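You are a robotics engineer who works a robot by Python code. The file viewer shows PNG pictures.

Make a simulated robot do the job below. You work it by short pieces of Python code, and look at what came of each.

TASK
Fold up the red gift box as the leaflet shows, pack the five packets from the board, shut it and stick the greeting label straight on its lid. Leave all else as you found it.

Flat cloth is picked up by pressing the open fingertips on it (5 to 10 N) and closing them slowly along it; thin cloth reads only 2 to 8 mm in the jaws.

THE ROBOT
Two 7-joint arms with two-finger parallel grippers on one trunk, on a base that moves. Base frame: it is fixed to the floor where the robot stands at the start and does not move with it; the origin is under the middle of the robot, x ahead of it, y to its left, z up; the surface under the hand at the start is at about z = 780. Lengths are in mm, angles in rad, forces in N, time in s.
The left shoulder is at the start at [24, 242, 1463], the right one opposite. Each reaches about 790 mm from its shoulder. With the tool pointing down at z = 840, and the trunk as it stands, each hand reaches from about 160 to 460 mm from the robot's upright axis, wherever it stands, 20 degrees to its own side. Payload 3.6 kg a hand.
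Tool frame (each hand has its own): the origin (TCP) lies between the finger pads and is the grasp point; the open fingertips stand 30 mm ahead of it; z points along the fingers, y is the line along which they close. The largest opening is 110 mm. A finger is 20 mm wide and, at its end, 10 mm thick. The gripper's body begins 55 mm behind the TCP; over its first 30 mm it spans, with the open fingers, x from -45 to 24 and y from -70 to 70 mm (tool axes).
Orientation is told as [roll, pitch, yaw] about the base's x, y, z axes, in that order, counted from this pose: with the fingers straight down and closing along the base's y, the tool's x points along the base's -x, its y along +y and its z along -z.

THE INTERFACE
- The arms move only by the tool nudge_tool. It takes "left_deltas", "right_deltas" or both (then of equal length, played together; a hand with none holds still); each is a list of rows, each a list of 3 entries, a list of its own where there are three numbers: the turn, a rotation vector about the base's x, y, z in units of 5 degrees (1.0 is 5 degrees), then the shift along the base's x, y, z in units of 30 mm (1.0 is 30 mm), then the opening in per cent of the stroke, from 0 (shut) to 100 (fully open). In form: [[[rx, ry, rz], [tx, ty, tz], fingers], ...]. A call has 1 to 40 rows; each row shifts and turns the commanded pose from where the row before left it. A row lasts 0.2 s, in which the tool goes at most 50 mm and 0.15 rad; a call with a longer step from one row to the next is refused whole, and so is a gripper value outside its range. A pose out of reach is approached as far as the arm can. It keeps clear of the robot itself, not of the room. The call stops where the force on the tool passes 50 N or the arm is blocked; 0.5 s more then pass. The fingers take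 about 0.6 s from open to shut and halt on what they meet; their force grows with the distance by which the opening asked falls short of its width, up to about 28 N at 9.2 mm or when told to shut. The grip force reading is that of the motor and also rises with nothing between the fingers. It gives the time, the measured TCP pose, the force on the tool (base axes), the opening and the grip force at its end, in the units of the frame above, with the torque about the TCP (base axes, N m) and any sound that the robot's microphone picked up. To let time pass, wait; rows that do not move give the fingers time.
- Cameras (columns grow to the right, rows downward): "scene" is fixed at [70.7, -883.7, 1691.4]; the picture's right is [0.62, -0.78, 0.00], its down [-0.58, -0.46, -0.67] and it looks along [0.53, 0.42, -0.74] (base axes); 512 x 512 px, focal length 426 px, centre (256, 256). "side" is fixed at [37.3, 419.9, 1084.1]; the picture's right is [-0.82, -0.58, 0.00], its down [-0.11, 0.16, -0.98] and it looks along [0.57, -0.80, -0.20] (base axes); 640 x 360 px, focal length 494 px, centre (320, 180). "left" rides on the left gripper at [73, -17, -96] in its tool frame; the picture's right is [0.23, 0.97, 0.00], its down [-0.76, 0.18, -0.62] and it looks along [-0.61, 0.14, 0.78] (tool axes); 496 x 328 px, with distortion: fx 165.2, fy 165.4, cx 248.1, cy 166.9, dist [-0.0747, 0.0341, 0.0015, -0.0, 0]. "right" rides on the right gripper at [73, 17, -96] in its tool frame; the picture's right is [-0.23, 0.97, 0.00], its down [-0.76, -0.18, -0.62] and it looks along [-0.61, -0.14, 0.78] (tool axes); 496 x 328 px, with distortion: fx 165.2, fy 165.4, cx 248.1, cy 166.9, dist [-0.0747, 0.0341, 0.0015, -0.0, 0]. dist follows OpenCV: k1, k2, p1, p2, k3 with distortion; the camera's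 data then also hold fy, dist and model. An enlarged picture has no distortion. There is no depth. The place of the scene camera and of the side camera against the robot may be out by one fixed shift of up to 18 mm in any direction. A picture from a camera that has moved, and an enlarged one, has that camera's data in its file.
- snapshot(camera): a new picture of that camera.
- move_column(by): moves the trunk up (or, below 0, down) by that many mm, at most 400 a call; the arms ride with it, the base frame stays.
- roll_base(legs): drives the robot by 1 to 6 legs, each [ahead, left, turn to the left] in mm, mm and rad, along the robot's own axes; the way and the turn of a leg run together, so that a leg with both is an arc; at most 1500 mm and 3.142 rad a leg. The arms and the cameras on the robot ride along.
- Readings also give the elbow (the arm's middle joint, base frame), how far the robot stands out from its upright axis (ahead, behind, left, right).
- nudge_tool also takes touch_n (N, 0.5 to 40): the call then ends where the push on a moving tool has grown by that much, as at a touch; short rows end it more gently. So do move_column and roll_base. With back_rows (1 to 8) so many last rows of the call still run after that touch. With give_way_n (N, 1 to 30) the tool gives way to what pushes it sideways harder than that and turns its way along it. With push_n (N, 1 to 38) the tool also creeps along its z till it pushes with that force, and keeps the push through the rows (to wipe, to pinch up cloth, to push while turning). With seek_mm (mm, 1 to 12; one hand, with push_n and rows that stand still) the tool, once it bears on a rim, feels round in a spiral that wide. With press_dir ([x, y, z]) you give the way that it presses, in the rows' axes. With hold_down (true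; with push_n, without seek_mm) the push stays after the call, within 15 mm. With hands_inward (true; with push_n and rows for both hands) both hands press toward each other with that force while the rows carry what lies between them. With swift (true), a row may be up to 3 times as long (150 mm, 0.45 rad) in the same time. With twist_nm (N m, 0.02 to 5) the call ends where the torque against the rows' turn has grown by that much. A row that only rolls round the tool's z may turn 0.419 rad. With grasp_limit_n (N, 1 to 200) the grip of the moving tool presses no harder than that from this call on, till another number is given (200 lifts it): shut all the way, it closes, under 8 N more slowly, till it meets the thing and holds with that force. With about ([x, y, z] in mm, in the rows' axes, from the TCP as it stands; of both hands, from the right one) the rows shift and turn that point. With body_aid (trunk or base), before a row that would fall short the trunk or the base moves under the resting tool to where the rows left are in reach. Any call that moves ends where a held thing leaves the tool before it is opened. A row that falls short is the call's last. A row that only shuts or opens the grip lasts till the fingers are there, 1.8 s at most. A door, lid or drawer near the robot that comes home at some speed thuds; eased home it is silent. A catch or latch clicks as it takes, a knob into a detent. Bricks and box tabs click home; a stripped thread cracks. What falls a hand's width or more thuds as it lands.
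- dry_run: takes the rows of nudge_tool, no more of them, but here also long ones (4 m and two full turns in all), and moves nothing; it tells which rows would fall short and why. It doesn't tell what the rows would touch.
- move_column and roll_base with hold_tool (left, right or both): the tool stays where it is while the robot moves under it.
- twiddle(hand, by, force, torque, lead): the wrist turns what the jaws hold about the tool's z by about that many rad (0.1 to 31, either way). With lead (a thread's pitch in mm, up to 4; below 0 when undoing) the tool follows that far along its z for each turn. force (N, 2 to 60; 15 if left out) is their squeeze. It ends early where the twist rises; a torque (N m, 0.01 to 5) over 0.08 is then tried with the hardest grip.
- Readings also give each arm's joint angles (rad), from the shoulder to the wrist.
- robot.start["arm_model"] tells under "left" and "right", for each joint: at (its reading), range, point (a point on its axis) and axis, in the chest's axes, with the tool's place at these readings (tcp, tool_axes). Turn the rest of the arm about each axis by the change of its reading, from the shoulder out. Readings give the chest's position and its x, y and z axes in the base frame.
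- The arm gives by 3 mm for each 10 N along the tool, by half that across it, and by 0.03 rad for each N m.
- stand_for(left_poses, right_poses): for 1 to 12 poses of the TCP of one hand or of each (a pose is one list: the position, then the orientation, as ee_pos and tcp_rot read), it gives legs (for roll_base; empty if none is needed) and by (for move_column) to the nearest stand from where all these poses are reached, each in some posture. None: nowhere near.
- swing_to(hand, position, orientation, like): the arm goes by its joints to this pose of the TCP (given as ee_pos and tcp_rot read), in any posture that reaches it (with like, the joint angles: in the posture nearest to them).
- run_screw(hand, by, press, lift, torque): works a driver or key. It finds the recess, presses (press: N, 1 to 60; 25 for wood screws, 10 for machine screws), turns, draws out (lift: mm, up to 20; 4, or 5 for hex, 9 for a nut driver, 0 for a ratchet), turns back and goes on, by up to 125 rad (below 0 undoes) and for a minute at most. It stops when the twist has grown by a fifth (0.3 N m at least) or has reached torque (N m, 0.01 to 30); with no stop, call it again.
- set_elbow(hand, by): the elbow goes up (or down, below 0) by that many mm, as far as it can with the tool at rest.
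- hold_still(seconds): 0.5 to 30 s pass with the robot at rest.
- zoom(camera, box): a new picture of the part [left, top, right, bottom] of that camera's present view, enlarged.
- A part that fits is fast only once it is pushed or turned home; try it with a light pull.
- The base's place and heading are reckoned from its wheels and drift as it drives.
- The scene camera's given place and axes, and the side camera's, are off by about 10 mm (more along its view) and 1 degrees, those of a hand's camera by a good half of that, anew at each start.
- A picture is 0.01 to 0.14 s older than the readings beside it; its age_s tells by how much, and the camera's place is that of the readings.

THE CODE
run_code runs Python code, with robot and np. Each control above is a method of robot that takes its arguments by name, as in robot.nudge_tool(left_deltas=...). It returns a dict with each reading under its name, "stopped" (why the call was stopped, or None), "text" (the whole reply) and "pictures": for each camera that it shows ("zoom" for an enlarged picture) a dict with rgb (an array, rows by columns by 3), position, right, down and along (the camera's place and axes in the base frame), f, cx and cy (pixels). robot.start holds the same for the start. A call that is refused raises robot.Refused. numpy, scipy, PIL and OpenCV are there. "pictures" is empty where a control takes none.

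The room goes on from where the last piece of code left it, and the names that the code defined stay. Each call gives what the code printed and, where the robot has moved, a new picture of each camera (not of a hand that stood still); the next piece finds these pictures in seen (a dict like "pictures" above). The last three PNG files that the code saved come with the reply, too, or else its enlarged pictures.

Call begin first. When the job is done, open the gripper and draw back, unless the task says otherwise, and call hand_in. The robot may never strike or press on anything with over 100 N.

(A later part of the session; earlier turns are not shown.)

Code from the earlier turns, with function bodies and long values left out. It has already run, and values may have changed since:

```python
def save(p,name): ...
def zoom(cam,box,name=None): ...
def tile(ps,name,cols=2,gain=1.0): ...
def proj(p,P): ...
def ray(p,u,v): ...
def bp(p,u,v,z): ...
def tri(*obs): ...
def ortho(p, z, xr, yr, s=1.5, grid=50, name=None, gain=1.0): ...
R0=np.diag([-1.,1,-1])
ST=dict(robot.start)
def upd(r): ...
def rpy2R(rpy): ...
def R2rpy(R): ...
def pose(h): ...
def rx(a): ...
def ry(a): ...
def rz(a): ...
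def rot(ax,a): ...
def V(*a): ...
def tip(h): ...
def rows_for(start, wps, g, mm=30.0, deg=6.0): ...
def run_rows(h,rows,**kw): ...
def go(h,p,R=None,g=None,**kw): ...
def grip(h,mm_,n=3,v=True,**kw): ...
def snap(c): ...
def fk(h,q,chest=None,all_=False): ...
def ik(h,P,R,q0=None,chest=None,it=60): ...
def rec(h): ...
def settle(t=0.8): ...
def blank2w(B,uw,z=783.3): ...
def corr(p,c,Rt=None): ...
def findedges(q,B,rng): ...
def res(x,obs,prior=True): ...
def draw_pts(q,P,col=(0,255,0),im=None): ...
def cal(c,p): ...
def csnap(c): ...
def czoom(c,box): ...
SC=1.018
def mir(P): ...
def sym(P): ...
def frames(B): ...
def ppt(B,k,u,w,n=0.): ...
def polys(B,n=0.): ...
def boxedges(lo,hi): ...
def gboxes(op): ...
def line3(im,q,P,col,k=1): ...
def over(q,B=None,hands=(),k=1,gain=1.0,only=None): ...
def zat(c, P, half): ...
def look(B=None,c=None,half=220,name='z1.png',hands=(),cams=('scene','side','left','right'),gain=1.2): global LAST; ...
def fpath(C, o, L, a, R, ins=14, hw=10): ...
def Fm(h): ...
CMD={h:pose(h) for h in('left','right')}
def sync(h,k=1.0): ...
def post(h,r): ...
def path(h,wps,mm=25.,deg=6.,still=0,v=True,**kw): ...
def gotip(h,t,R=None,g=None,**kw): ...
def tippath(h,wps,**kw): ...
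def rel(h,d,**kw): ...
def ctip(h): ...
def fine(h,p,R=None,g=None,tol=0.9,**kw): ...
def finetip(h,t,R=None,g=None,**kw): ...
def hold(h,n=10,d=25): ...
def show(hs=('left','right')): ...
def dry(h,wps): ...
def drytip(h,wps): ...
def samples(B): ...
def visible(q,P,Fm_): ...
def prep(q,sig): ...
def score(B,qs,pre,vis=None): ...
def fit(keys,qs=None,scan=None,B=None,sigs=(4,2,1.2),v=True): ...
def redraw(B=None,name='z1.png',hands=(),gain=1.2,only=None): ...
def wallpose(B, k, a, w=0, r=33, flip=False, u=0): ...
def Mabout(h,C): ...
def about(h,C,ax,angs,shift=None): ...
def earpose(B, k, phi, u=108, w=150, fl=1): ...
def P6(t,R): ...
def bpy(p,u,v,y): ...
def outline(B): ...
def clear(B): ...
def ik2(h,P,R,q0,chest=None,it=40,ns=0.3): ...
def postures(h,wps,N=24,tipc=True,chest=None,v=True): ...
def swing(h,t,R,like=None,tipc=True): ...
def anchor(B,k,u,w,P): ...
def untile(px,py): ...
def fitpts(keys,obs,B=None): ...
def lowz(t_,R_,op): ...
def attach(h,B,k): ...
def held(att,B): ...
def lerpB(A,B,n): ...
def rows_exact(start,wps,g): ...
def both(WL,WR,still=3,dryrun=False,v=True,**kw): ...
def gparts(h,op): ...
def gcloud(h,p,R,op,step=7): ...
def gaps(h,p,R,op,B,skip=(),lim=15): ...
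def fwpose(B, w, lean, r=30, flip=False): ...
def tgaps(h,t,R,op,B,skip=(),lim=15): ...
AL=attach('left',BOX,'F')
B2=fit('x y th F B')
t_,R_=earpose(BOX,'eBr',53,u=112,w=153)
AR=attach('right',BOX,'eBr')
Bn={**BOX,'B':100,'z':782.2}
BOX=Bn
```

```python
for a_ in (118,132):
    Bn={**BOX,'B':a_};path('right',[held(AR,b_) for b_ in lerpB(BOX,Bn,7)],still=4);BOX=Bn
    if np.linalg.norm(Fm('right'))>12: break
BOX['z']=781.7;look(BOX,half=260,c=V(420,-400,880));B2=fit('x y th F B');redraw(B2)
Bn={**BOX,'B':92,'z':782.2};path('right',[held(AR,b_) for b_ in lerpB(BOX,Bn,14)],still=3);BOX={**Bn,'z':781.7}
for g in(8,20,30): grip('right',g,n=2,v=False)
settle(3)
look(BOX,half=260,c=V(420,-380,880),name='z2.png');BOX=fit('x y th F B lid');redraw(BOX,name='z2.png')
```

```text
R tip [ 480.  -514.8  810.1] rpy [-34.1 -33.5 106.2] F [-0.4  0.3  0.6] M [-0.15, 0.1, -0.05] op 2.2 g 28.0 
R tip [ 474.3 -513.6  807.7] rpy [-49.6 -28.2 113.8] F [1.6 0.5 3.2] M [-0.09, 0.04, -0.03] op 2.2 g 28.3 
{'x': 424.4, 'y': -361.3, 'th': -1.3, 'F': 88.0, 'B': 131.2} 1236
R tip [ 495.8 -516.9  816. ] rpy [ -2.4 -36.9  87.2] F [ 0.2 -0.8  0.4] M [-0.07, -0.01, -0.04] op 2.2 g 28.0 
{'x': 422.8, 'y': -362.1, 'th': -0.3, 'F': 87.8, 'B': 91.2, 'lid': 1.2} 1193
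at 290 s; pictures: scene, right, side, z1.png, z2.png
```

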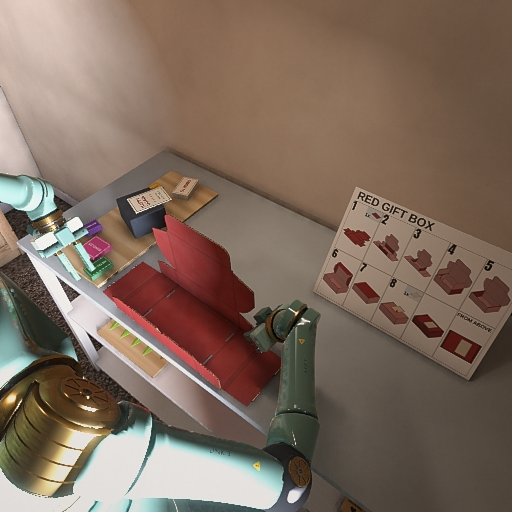

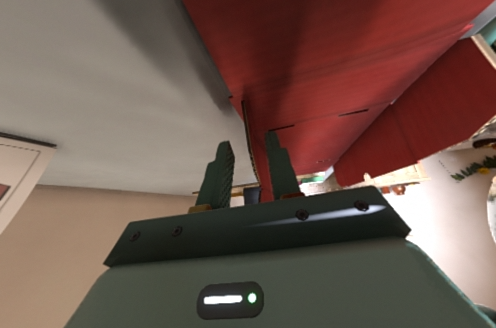

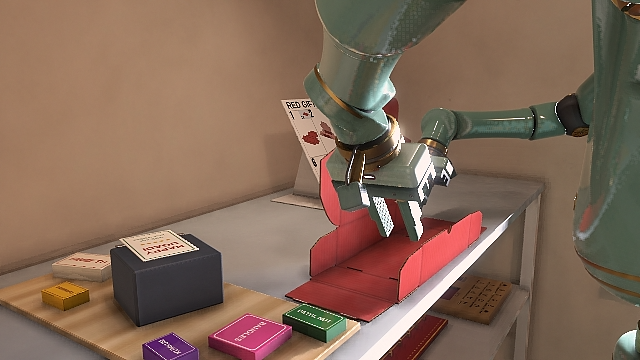

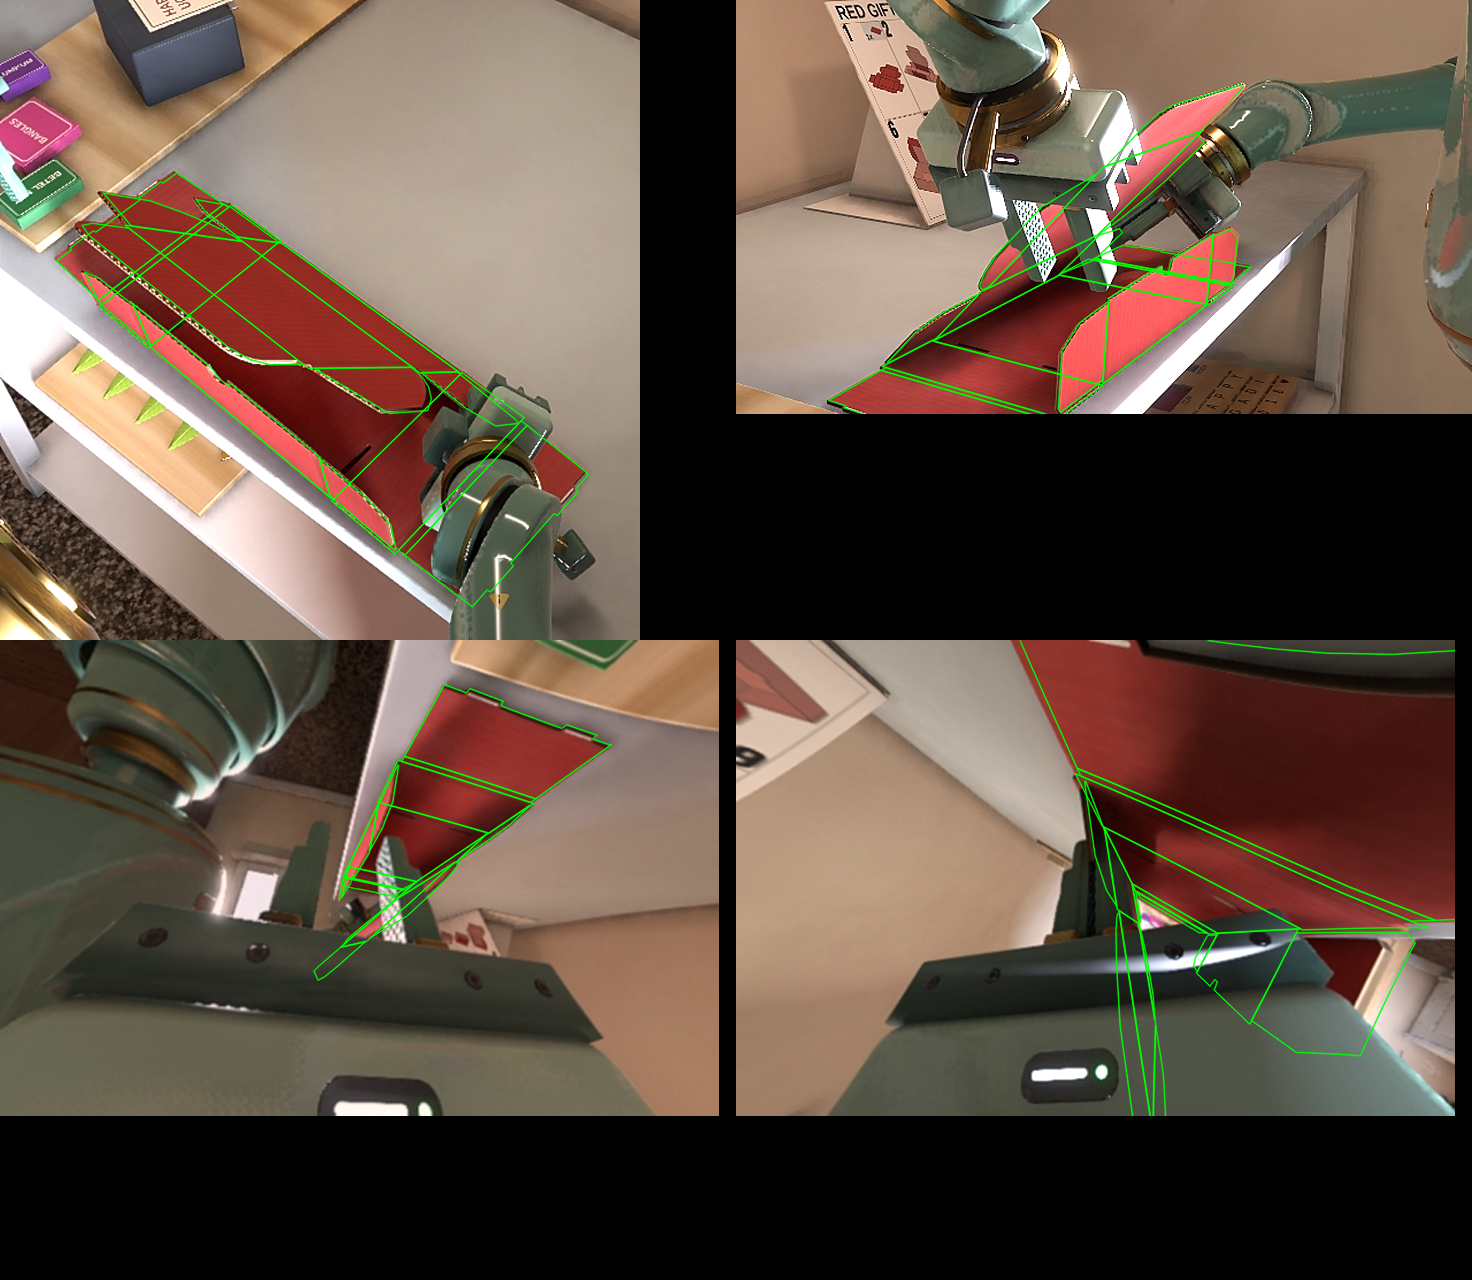

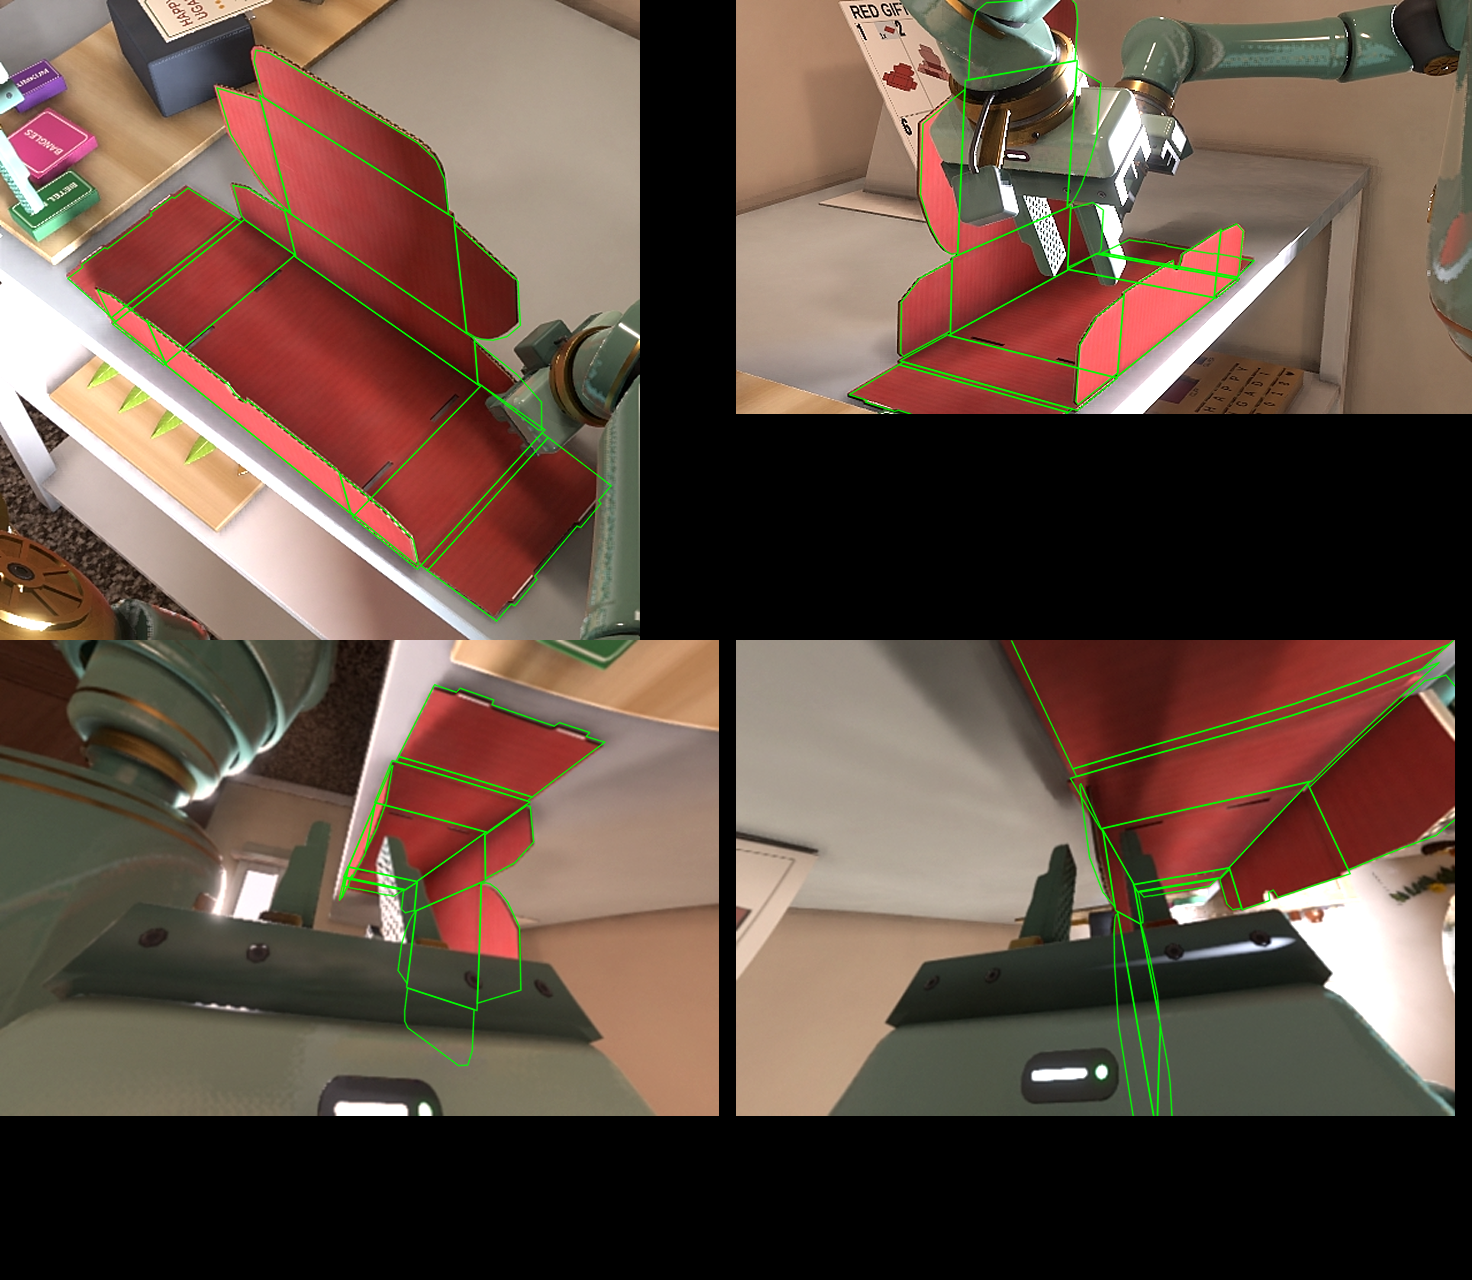

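```python
def basehold_pose(B,w,lean,h,u=-4,z=12):
    Rb=rz(B['th']);R=Rb@rx(-lean)@rz(-90 if h=='left' else 90)@R0
    return V(B['x'],B['y'],783.3+z+10*abs(np.sin(np.radians(lean))))+Rb@V(u,w,0),R
tH,RH=basehold_pose(BOX,70,25,'left');print(RH[:,2],tgaps('left',tH,RH,80,BOX,lim=20))
gotip('left',tH+[-10,60,100],RH,72,v=False);gotip('left',tH+[0,10,60],RH,v=False);finetip('left',tH,RH)
hold('left',12)
B1={**BOX,'B':89.5}
for ph,u_,w_ in((53,112,153),(65,112,160)):
    W=[earpose({**B1,'eBr':a},'eBr',ph,u=u_,w=w_) for a in(0,30,60,90,110,128)]
    print([tgaps('right',*w,3,{**B1,'eBr':a},['eBr'],12) for w,a in zip(W,(0,30,60,90,110,128))]);print(drytip('right',W))
```

```text
[-0.  -0.4 -0.9] [(12, 'f1', 'base'), (12, 'f2', 'base'), (13, 'body', 'fl'), (13, 'body', 'lid'), (15, 'f1', 'table'), (15, 'f2', 'table')]
L tip [ 418.4 -292.3  787.1] rpy [  0.1 -25.2 -90.6] F [-0.9 -0.3 12.1] M [-0.06, 0.11, 0.02] op 79.5 g 0.0 
[[(9, 'conn', 'fr')], [], [], [], [(1, 'cam', 'F')], [(1, 'cam', 'F')]]
right hand would fall short: row 3, 4, 5, 6 (row 3: joint 5, 7 at its end (1 is at the shoulder); short by 11.0 mm and 0.157 rad; another posture of the arm reaches the last pose; with body_aid the robot looks for a place from which the rows are in reach)
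[[(0, 'conn', 'fr')], [(1, 'conn', 'fr')], [], [], [], [(9, 'body', 'lid')]]
right hand would fall short: row 3, 4, 5, 6 (row 3: joint 5, 7 at its end (1 is at the shoulder); short by 10.0 mm and 0.14 rad; another posture of the arm reaches the last pose; with body_aid the robot looks for a place from which the rows are in reach)
at 299 s; pictures: scene, left, side
```

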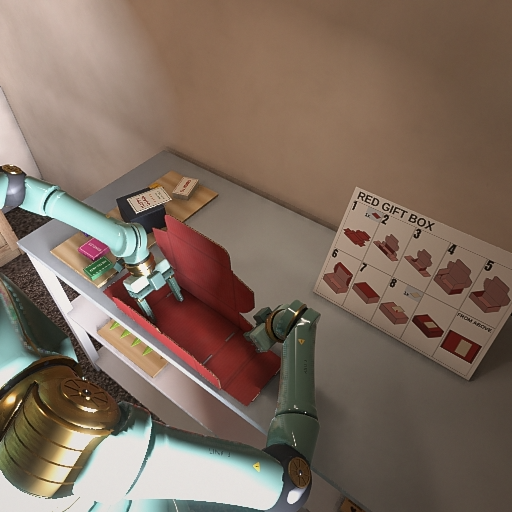

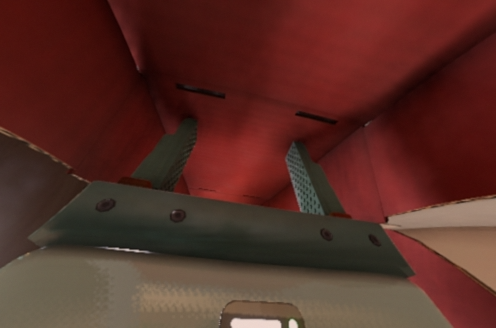

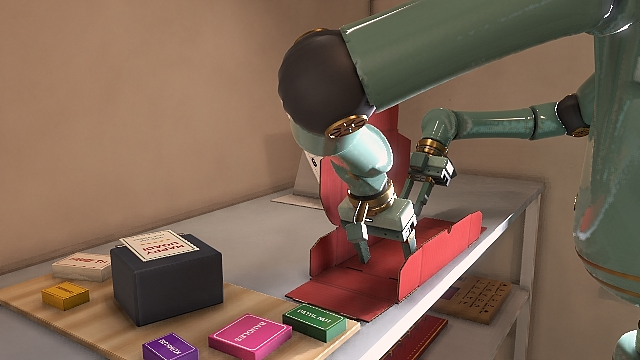

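```python
def pushpose(B,k,u,w,R,op=0,side=-1,soft=1.5):
    # tip-centre place so that the fingertips touch panel k's outer (side=-1) face at (u,w)
    Rk,t=frames(B)[k];n=Rk[:,2]*(-side);P=Rk@V(u*SC,w*SC,1.6*side)+t
    Cn=np.array([[a*8,b*(op/2+8),-2] for a in(1,-1) for b in(1,-1)])@R.T;s=Cn@n
    wg=np.exp((s-s.max())/soft);wg/=wg.sum();c=wg@Cn;c=c+n*(s.max()+2-c@n)
    return P-c,R
def leanR(h,B,lean,yaw=0):
    sg=1 if h=='left' else -1
    return rz(B['th']+yaw)@rx(-sg*lean)@rz(-90*sg)@R0
def earW(h,B,k,a,yawf=0.,lean=42,r=54,hh=30):
    sg=1 if k[-1]=='l' else -1;su=1 if k[1]=='B' else -1
    return pushpose({**B,k:a},k,su*(76+hh/SC),sg*(109.3+r/SC),leanR(h,B,lean,sg*su*yawf*a))
As=(-12,0,30,60,90,110,128)
for yf in(0.25,0.35):
    W=[earW('right',B1,'eBr',a,yf) for a in As]
    print(yf,[tgaps('right',*w,0,{**B1,'eBr':max(a,0)},['eBr'],12) for w,a in zip(W,As)]);print(drytip('right',W))
B1b={**B1,'eBr':93}
W=[earW('right',B1b,'eFr',a,0) for a in As]
print([tgaps('right',*w,0,{**B1b,'eFr':max(a,0)},['eFr'],12) for w,a in zip(W,As)]);print(drytip('right',W))
```

```text
0.25 [[], [], [], [], [], [], [(-1, 'cam', 'eFr')]]
every row is in reach
0.35 [[], [], [], [], [], [(4, 'cam', 'eFr')], [(-1, 'cam', 'eFr')]]
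every row is in reach
[[], [], [], [], [], [], []]
every row is in reach
at 299 s; pictures: scene, side
```

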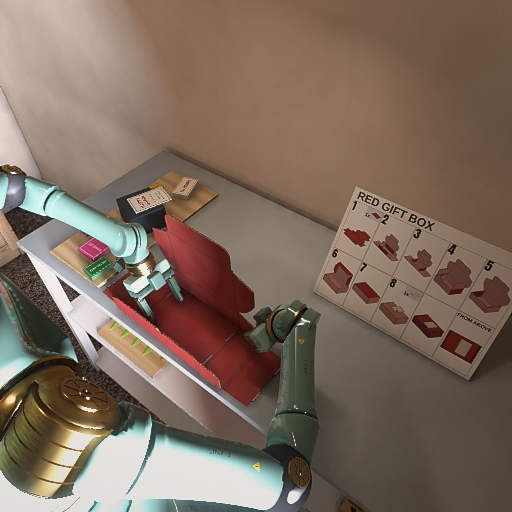

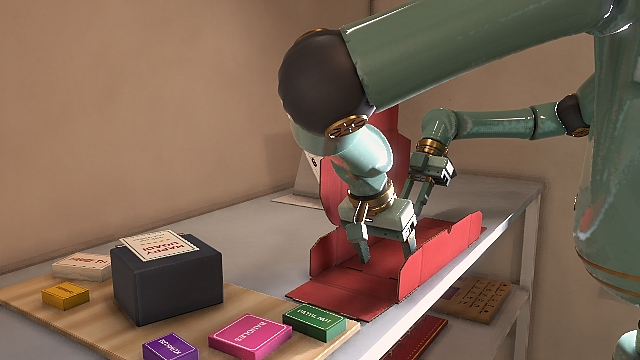

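```python
B1c={**B1,'eFr':93}
for yf in(0.15,0.22):
    print(yf,[tgaps('right',*earW('right',B1c,'eBr',a,yf),0,{**B1c,'eBr':max(a,0)},['eBr'],15) for a in As])
def sweep(h,k,a0,a1,yf=0.,step=5,**kw):
    n=max(1,int(abs(a1-a0)/step));W=[earW(h,BOX,k,a,yf,**kw) for a in np.linspace(a0,a1,n+1)[1:]]
    tippath(h,W,still=4,v=False);print(k,a1,'F',Fm(h),'other',Fm('left' if h=='right' else 'right'),ST['stopped'])
rel('right',-65*CMD['right'][1][:,2],v=False)
t_,R_=earW('right',BOX,'eFr',-14)
gotip('right',t_+[20,-60,60],R_,0,v=False);gotip('right',t_+[0,-30,30],R_,v=False);finetip('right',t_,R_)
sweep('right','eFr',-14,45);BOX['eFr']=45
look(BOX,half=170,c=V(410,-470,830),hands=['right'])
```

```text
0.15 [[], [], [], [], [], [(9, 'body', 'fr'), (9, 'g1', 'eFr'), (13, 'f1', 'eFr')], [(4, 'g1', 'eFr'), (6, 'body', 'fr'), (9, 'f1', 'eFr')]]
0.22 [[], [], [], [], [], [(11, 'g1', 'eFr')], [(0, 'g1', 'eFr'), (7, 'f1', 'eFr'), (8, 'body', 'eFr'), (14, 'body', 'fr'), (15, 'g2', 'eFr')]]
eFr 45 F [-0.7  0.2  1. ] other [-0.3 -0.4 12.4] None
at 307 s; pictures: scene, right, side, z1.png
```

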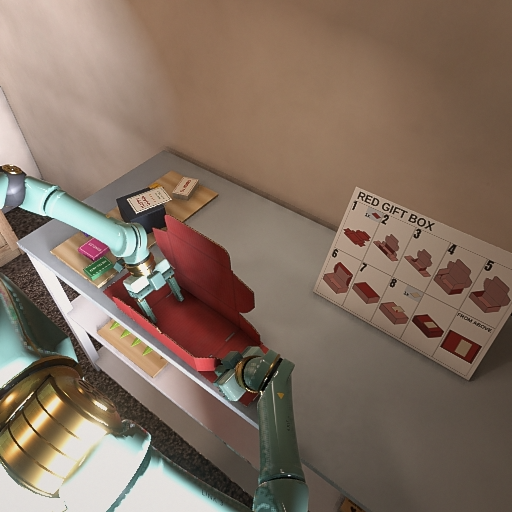

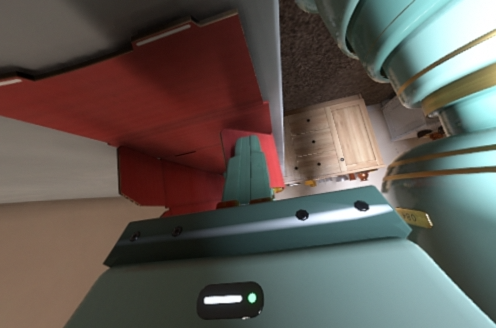

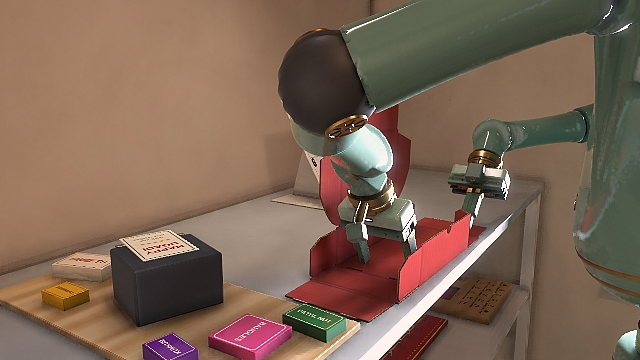

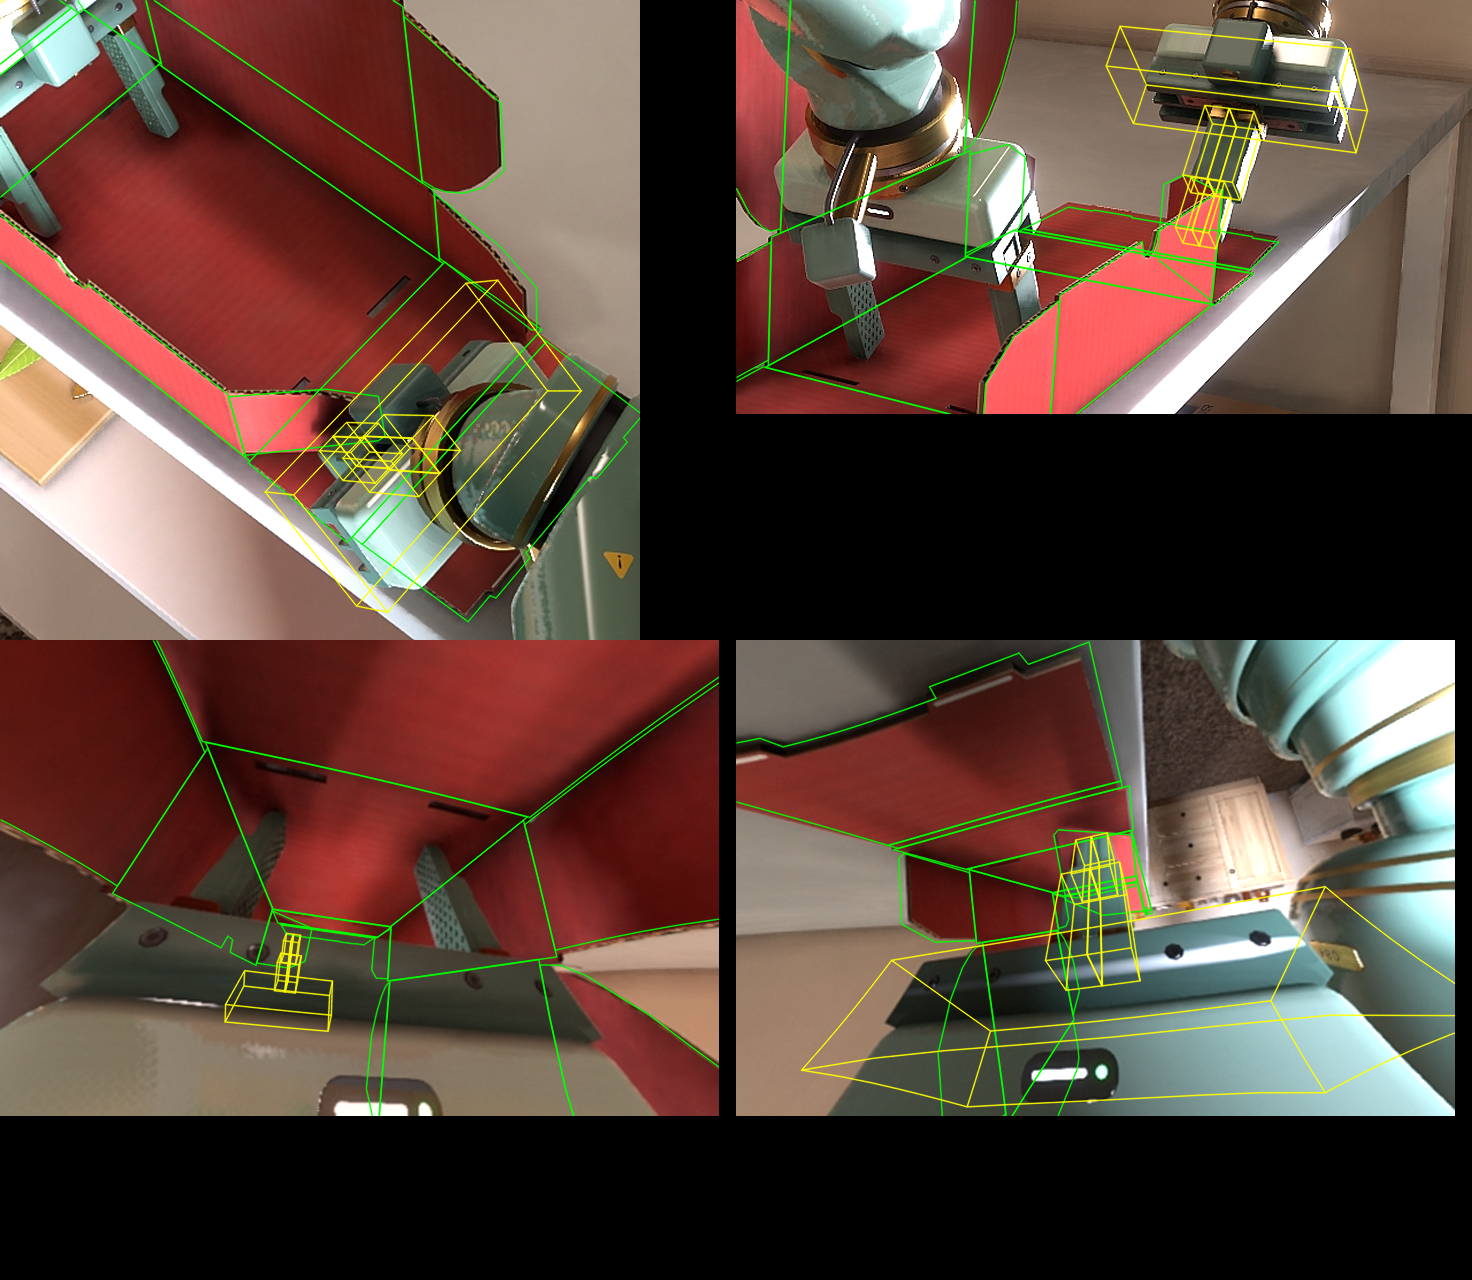

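```python
sweep('right','eFr',45,90);sweep('right','eFr',90,128);BOX['eFr']=128
look(BOX,half=170,c=V(410,-470,830));B2=fit('eFr F eBr',scan={'eFr':(100,140)});redraw(B2)
sweep('right','eFr',128,80,step=8)
rel('right',-70*CMD['right'][1][:,2]+[0,-30,0],still=2,v=False)
BOX['eFr']=90;look(BOX,half=170,c=V(410,-470,830),name='z2.png');BOX=fit('x y th eFr F eBr B',scan={'eFr':(60,120)});redraw(BOX,name='z2.png')
```

```text
eFr 90 F [ 0.3 -0.7  0.1] other [-0.9 -0.4 11.9] None
eFr 128 F [ 0.9 -1.4 -0.3] other [ 0.1 -0.3 12.1] None
{'eFr': 133.6, 'F': 87.2, 'eBr': 4.4} 659
eFr 80 F [-0.2 -0.6  0.1] other [-0.2 -0.4 12.4] None
{'x': 422.7, 'y': -360.7, 'th': -0.3, 'eFr': 88.1, 'F': 85.3, 'eBr': 6.5, 'B': 91.1} 791
at 316 s; pictures: scene, right, side, z1.png, z2.png
```

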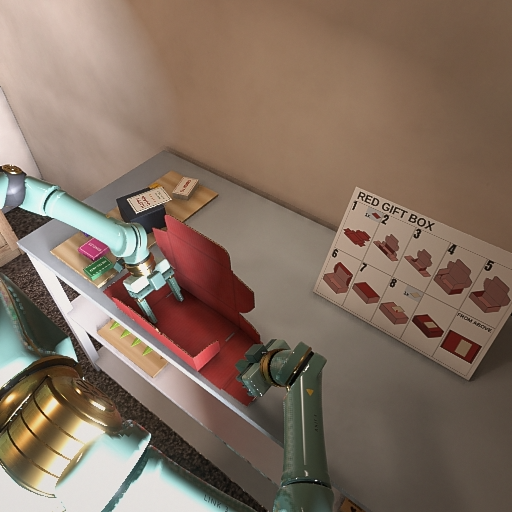

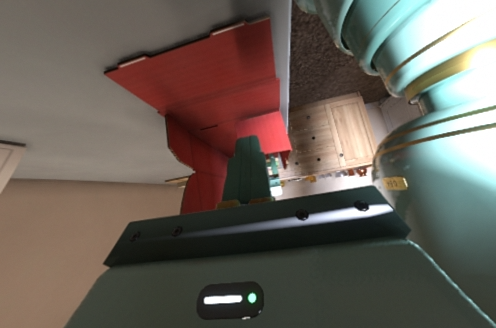

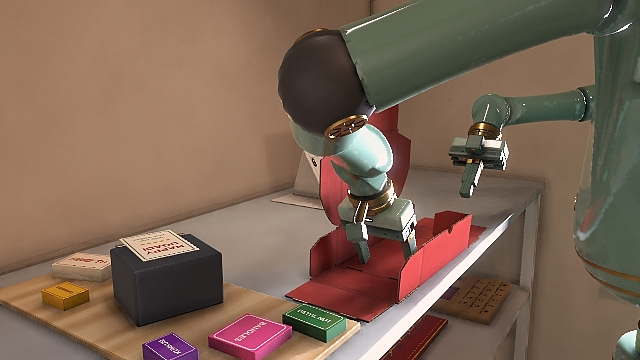

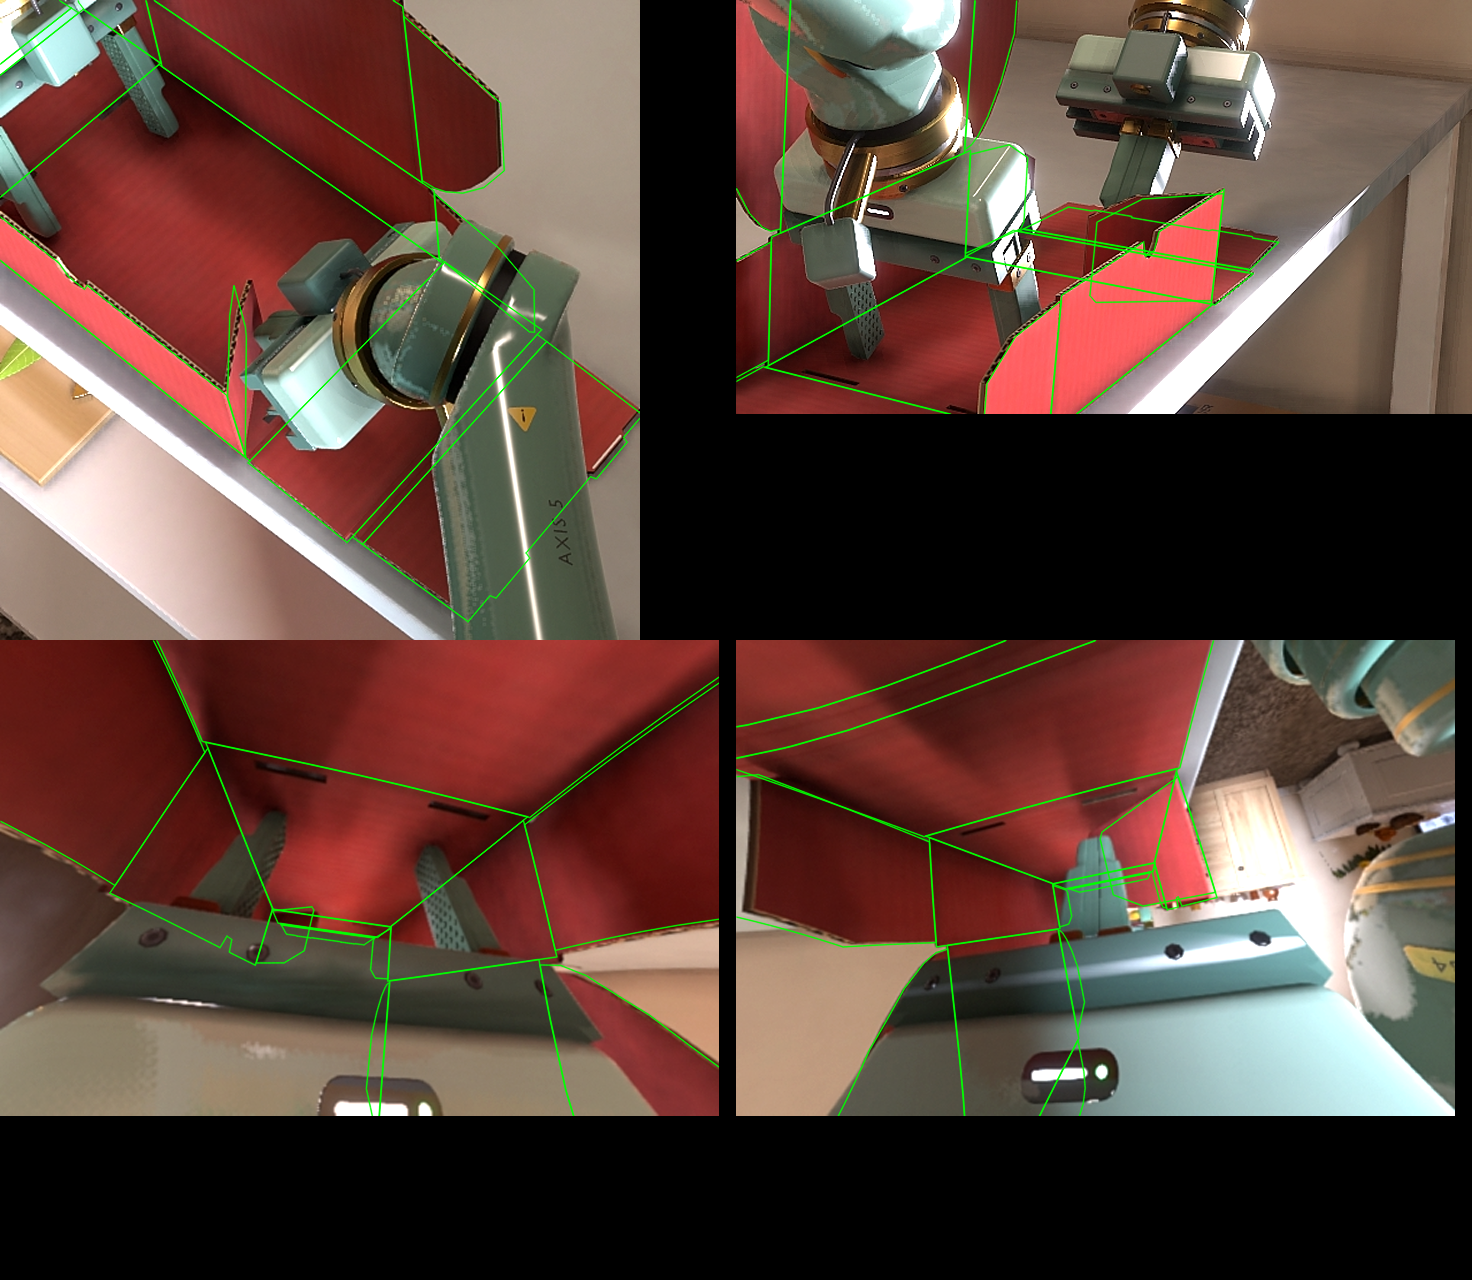

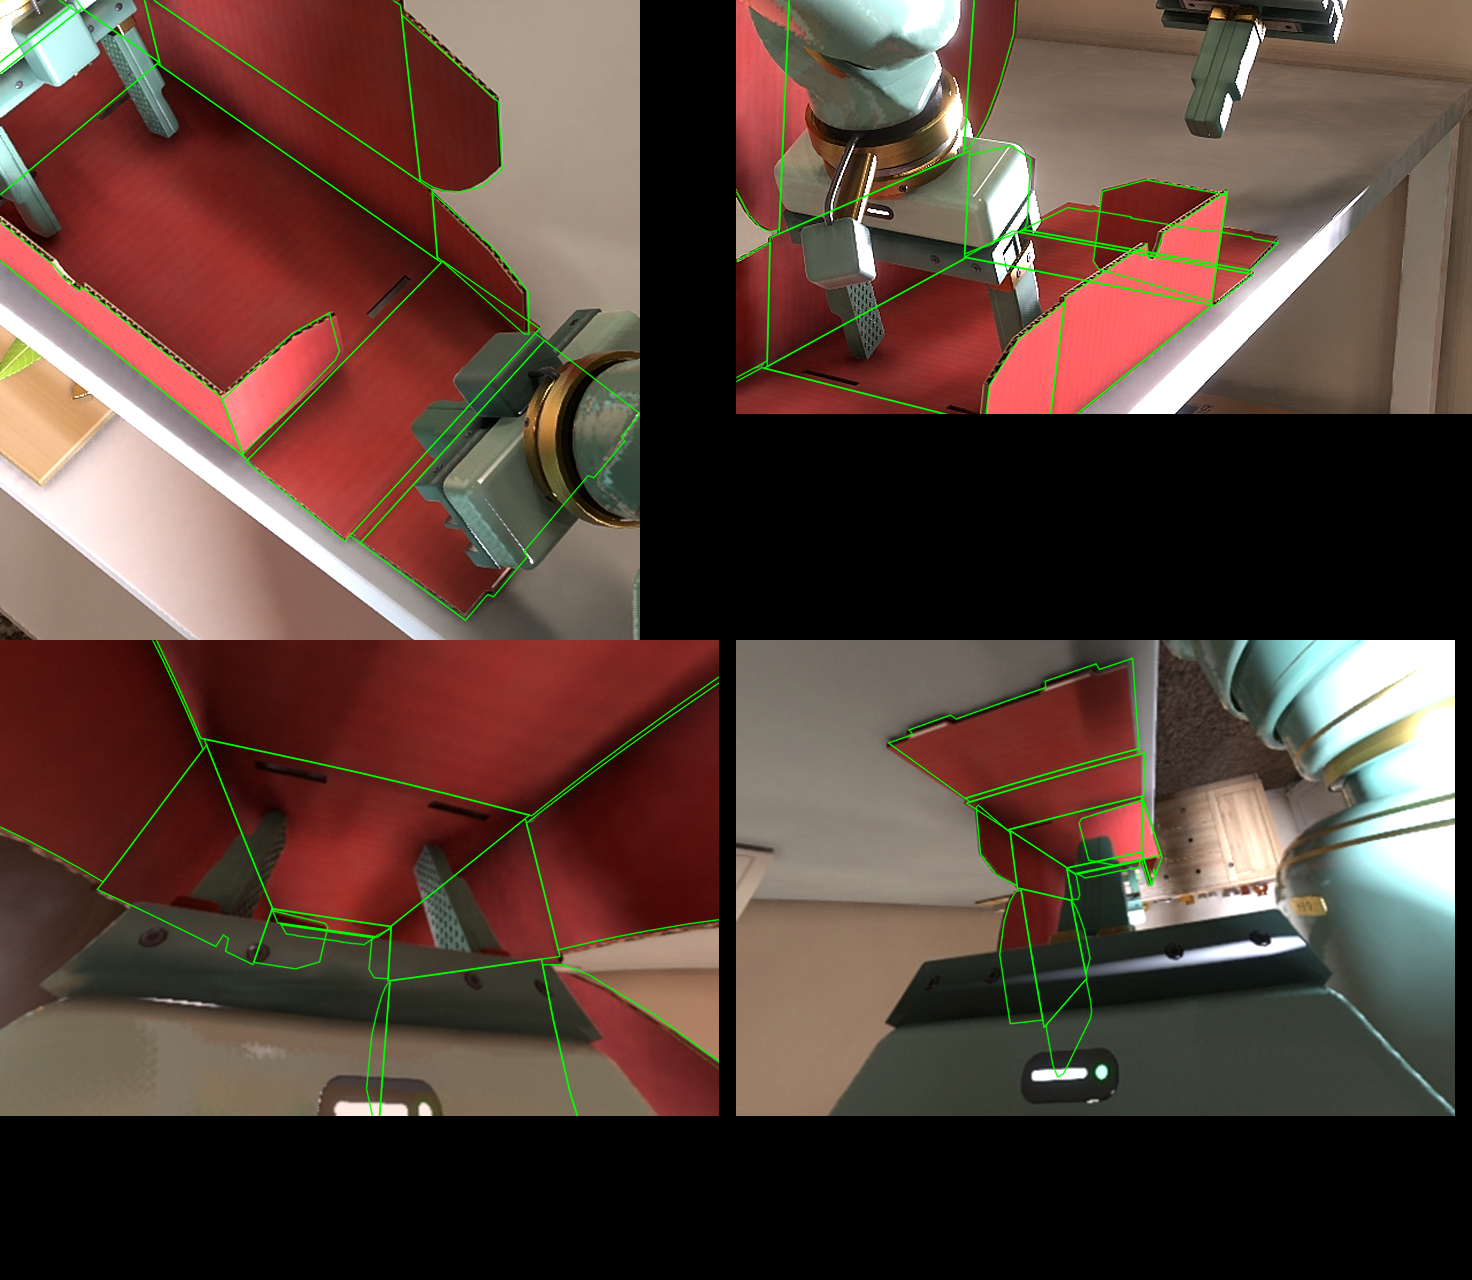

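```python
t_,R_=earW('right',BOX,'eFr',75);gotip('right',t_,R_,v=False)
sweep('right','eFr',75,137,step=6);sweep('right','eFr',137,85,step=8);BOX['eFr']=94
rel('right',-60*CMD['right'][1][:,2]+[0,-50,0],v=False)
t_,R_=earW('right',BOX,'eBr',-10)
print(tgaps('right',t_+[0,-50,30],R_,0,BOX),tgaps('right',*earW('right',BOX,'eBr',136,0.15),0,{**BOX,'eBr':136},['eBr']))
gotip('right',t_+[0,-50,30],R_,v=False);finetip('right',t_,R_)
sweep('right','eBr',-10,45,0.15);BOX['eBr']=45
look(BOX,half=170,c=V(430,-470,830),hands=['right'])
```

```text
eFr 137 F [ 0.3 -0.4 -0.9] other [-1.   0.1 13.2] None
eFr 85 F [ 0.  -0.3  0.9] other [-0.8 -0.2 12.5] None
[] [(1, 'body', 'fr'), (7, 'g1', 'eFr'), (11, 'body', 'eFr'), (14, 'f1', 'base'), (14, 'f1', 'eFr'), (14, 'f2', 'base')]
eBr 45 F [ 5.1 -6.1  7.1] other [-1.8  2.4 13.8] None
at 332 s; pictures: scene, right, side, z1.png
```

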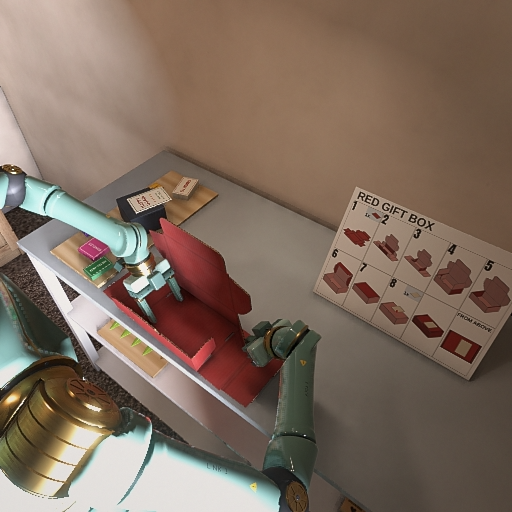

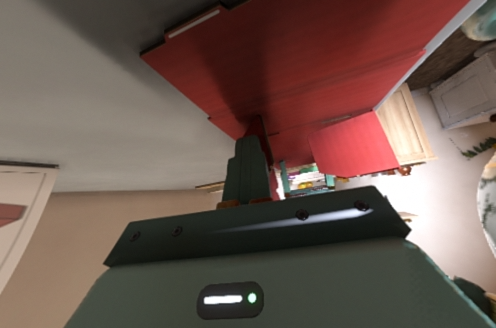

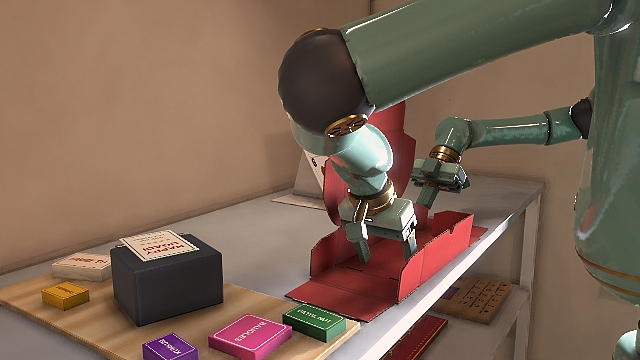

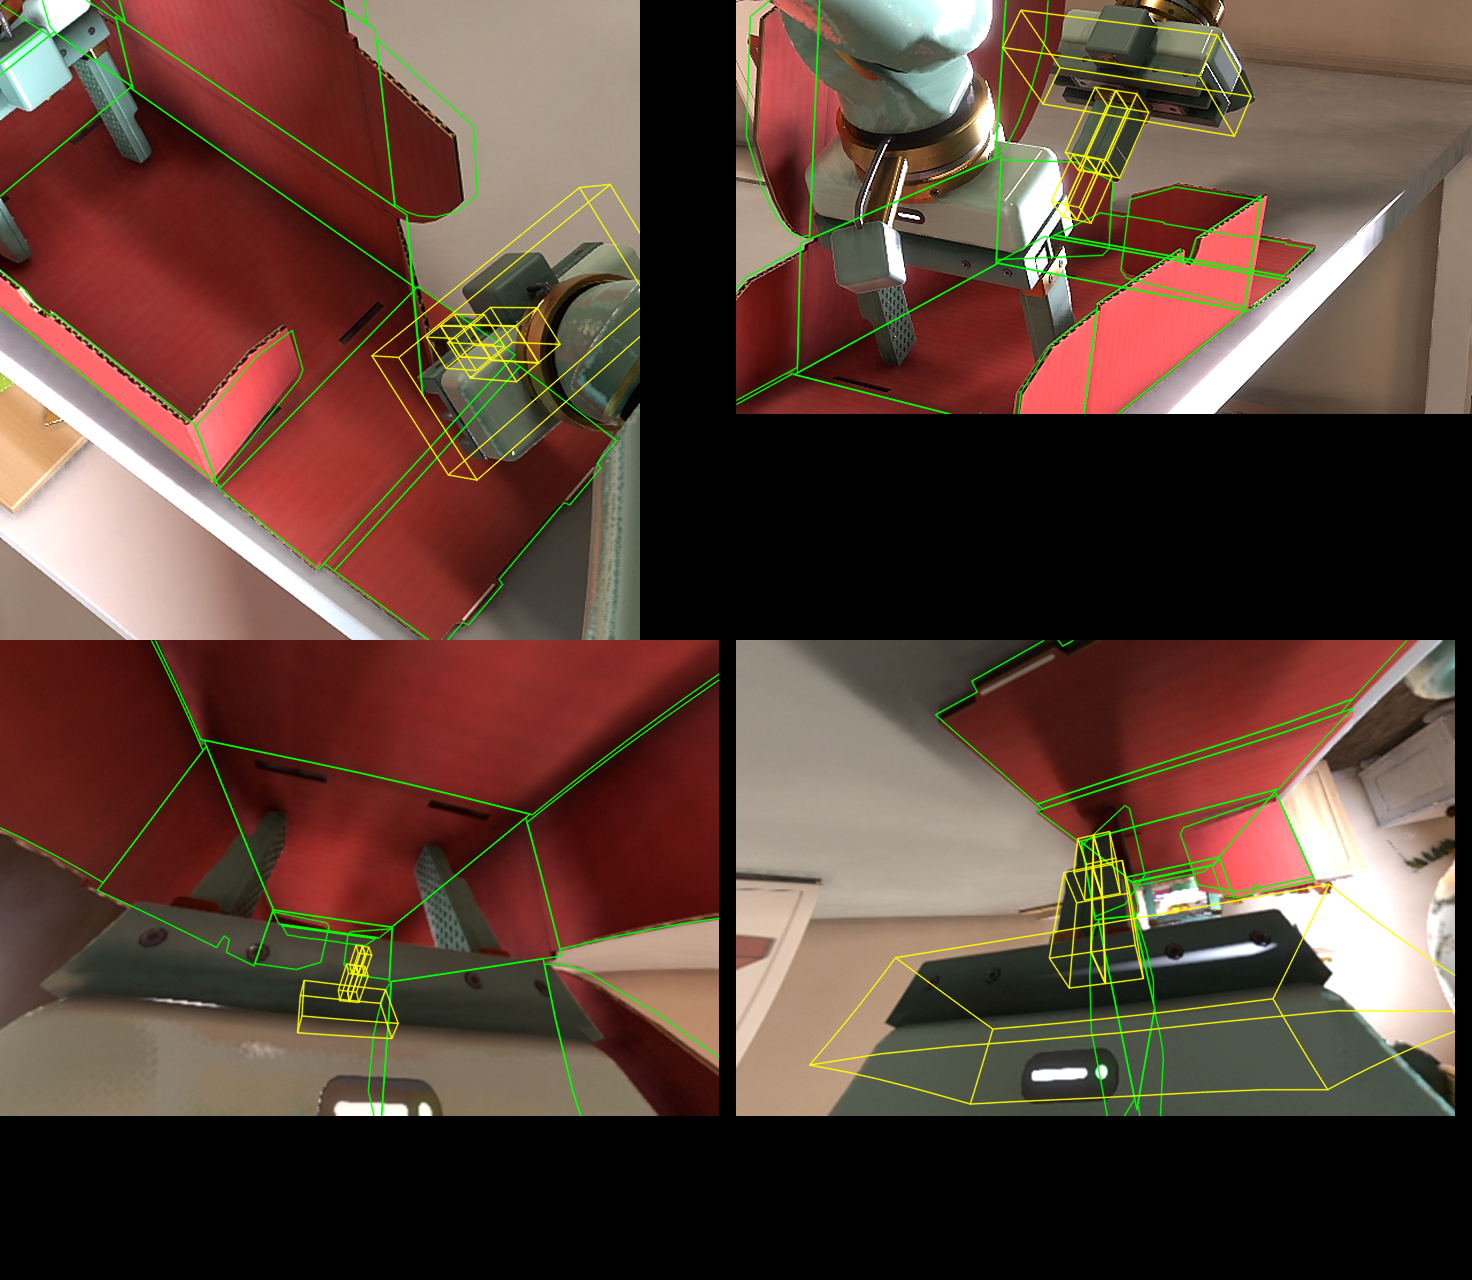

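```python
for i in range(3):
    rel('right',[0,0,2],still=4)
look(BOX,half=170,c=V(430,-470,830));B2=fit('eBr B F eFr');redraw(B2)
```

```text
R tip [ 472.1 -521.2  808.4] rpy [ -0.1 -41.8  82.7] F [ 3.2 -4.   3.9] M [0.0, -0.04, -0.07] op 0.2 g 20.5 
R tip [ 470.3 -518.7  808.2] rpy [  0.2 -41.8  82.8] F [ 2.2 -1.3  0.4] M [0.0, 0.0, -0.05] op 0.2 g 20.4 
R tip [ 469.6 -518.1  809.3] rpy [  0.3 -41.8  82.8] F [ 0.4 -0.1 -0.5] M [-0.03, 0.01, -0.02] op 0.2 g 20.5 
{'eBr': 45.2, 'B': 92.6, 'F': 82.9, 'eFr': 94.7} 716
at 335 s; pictures: scene, right, side, z1.png
```

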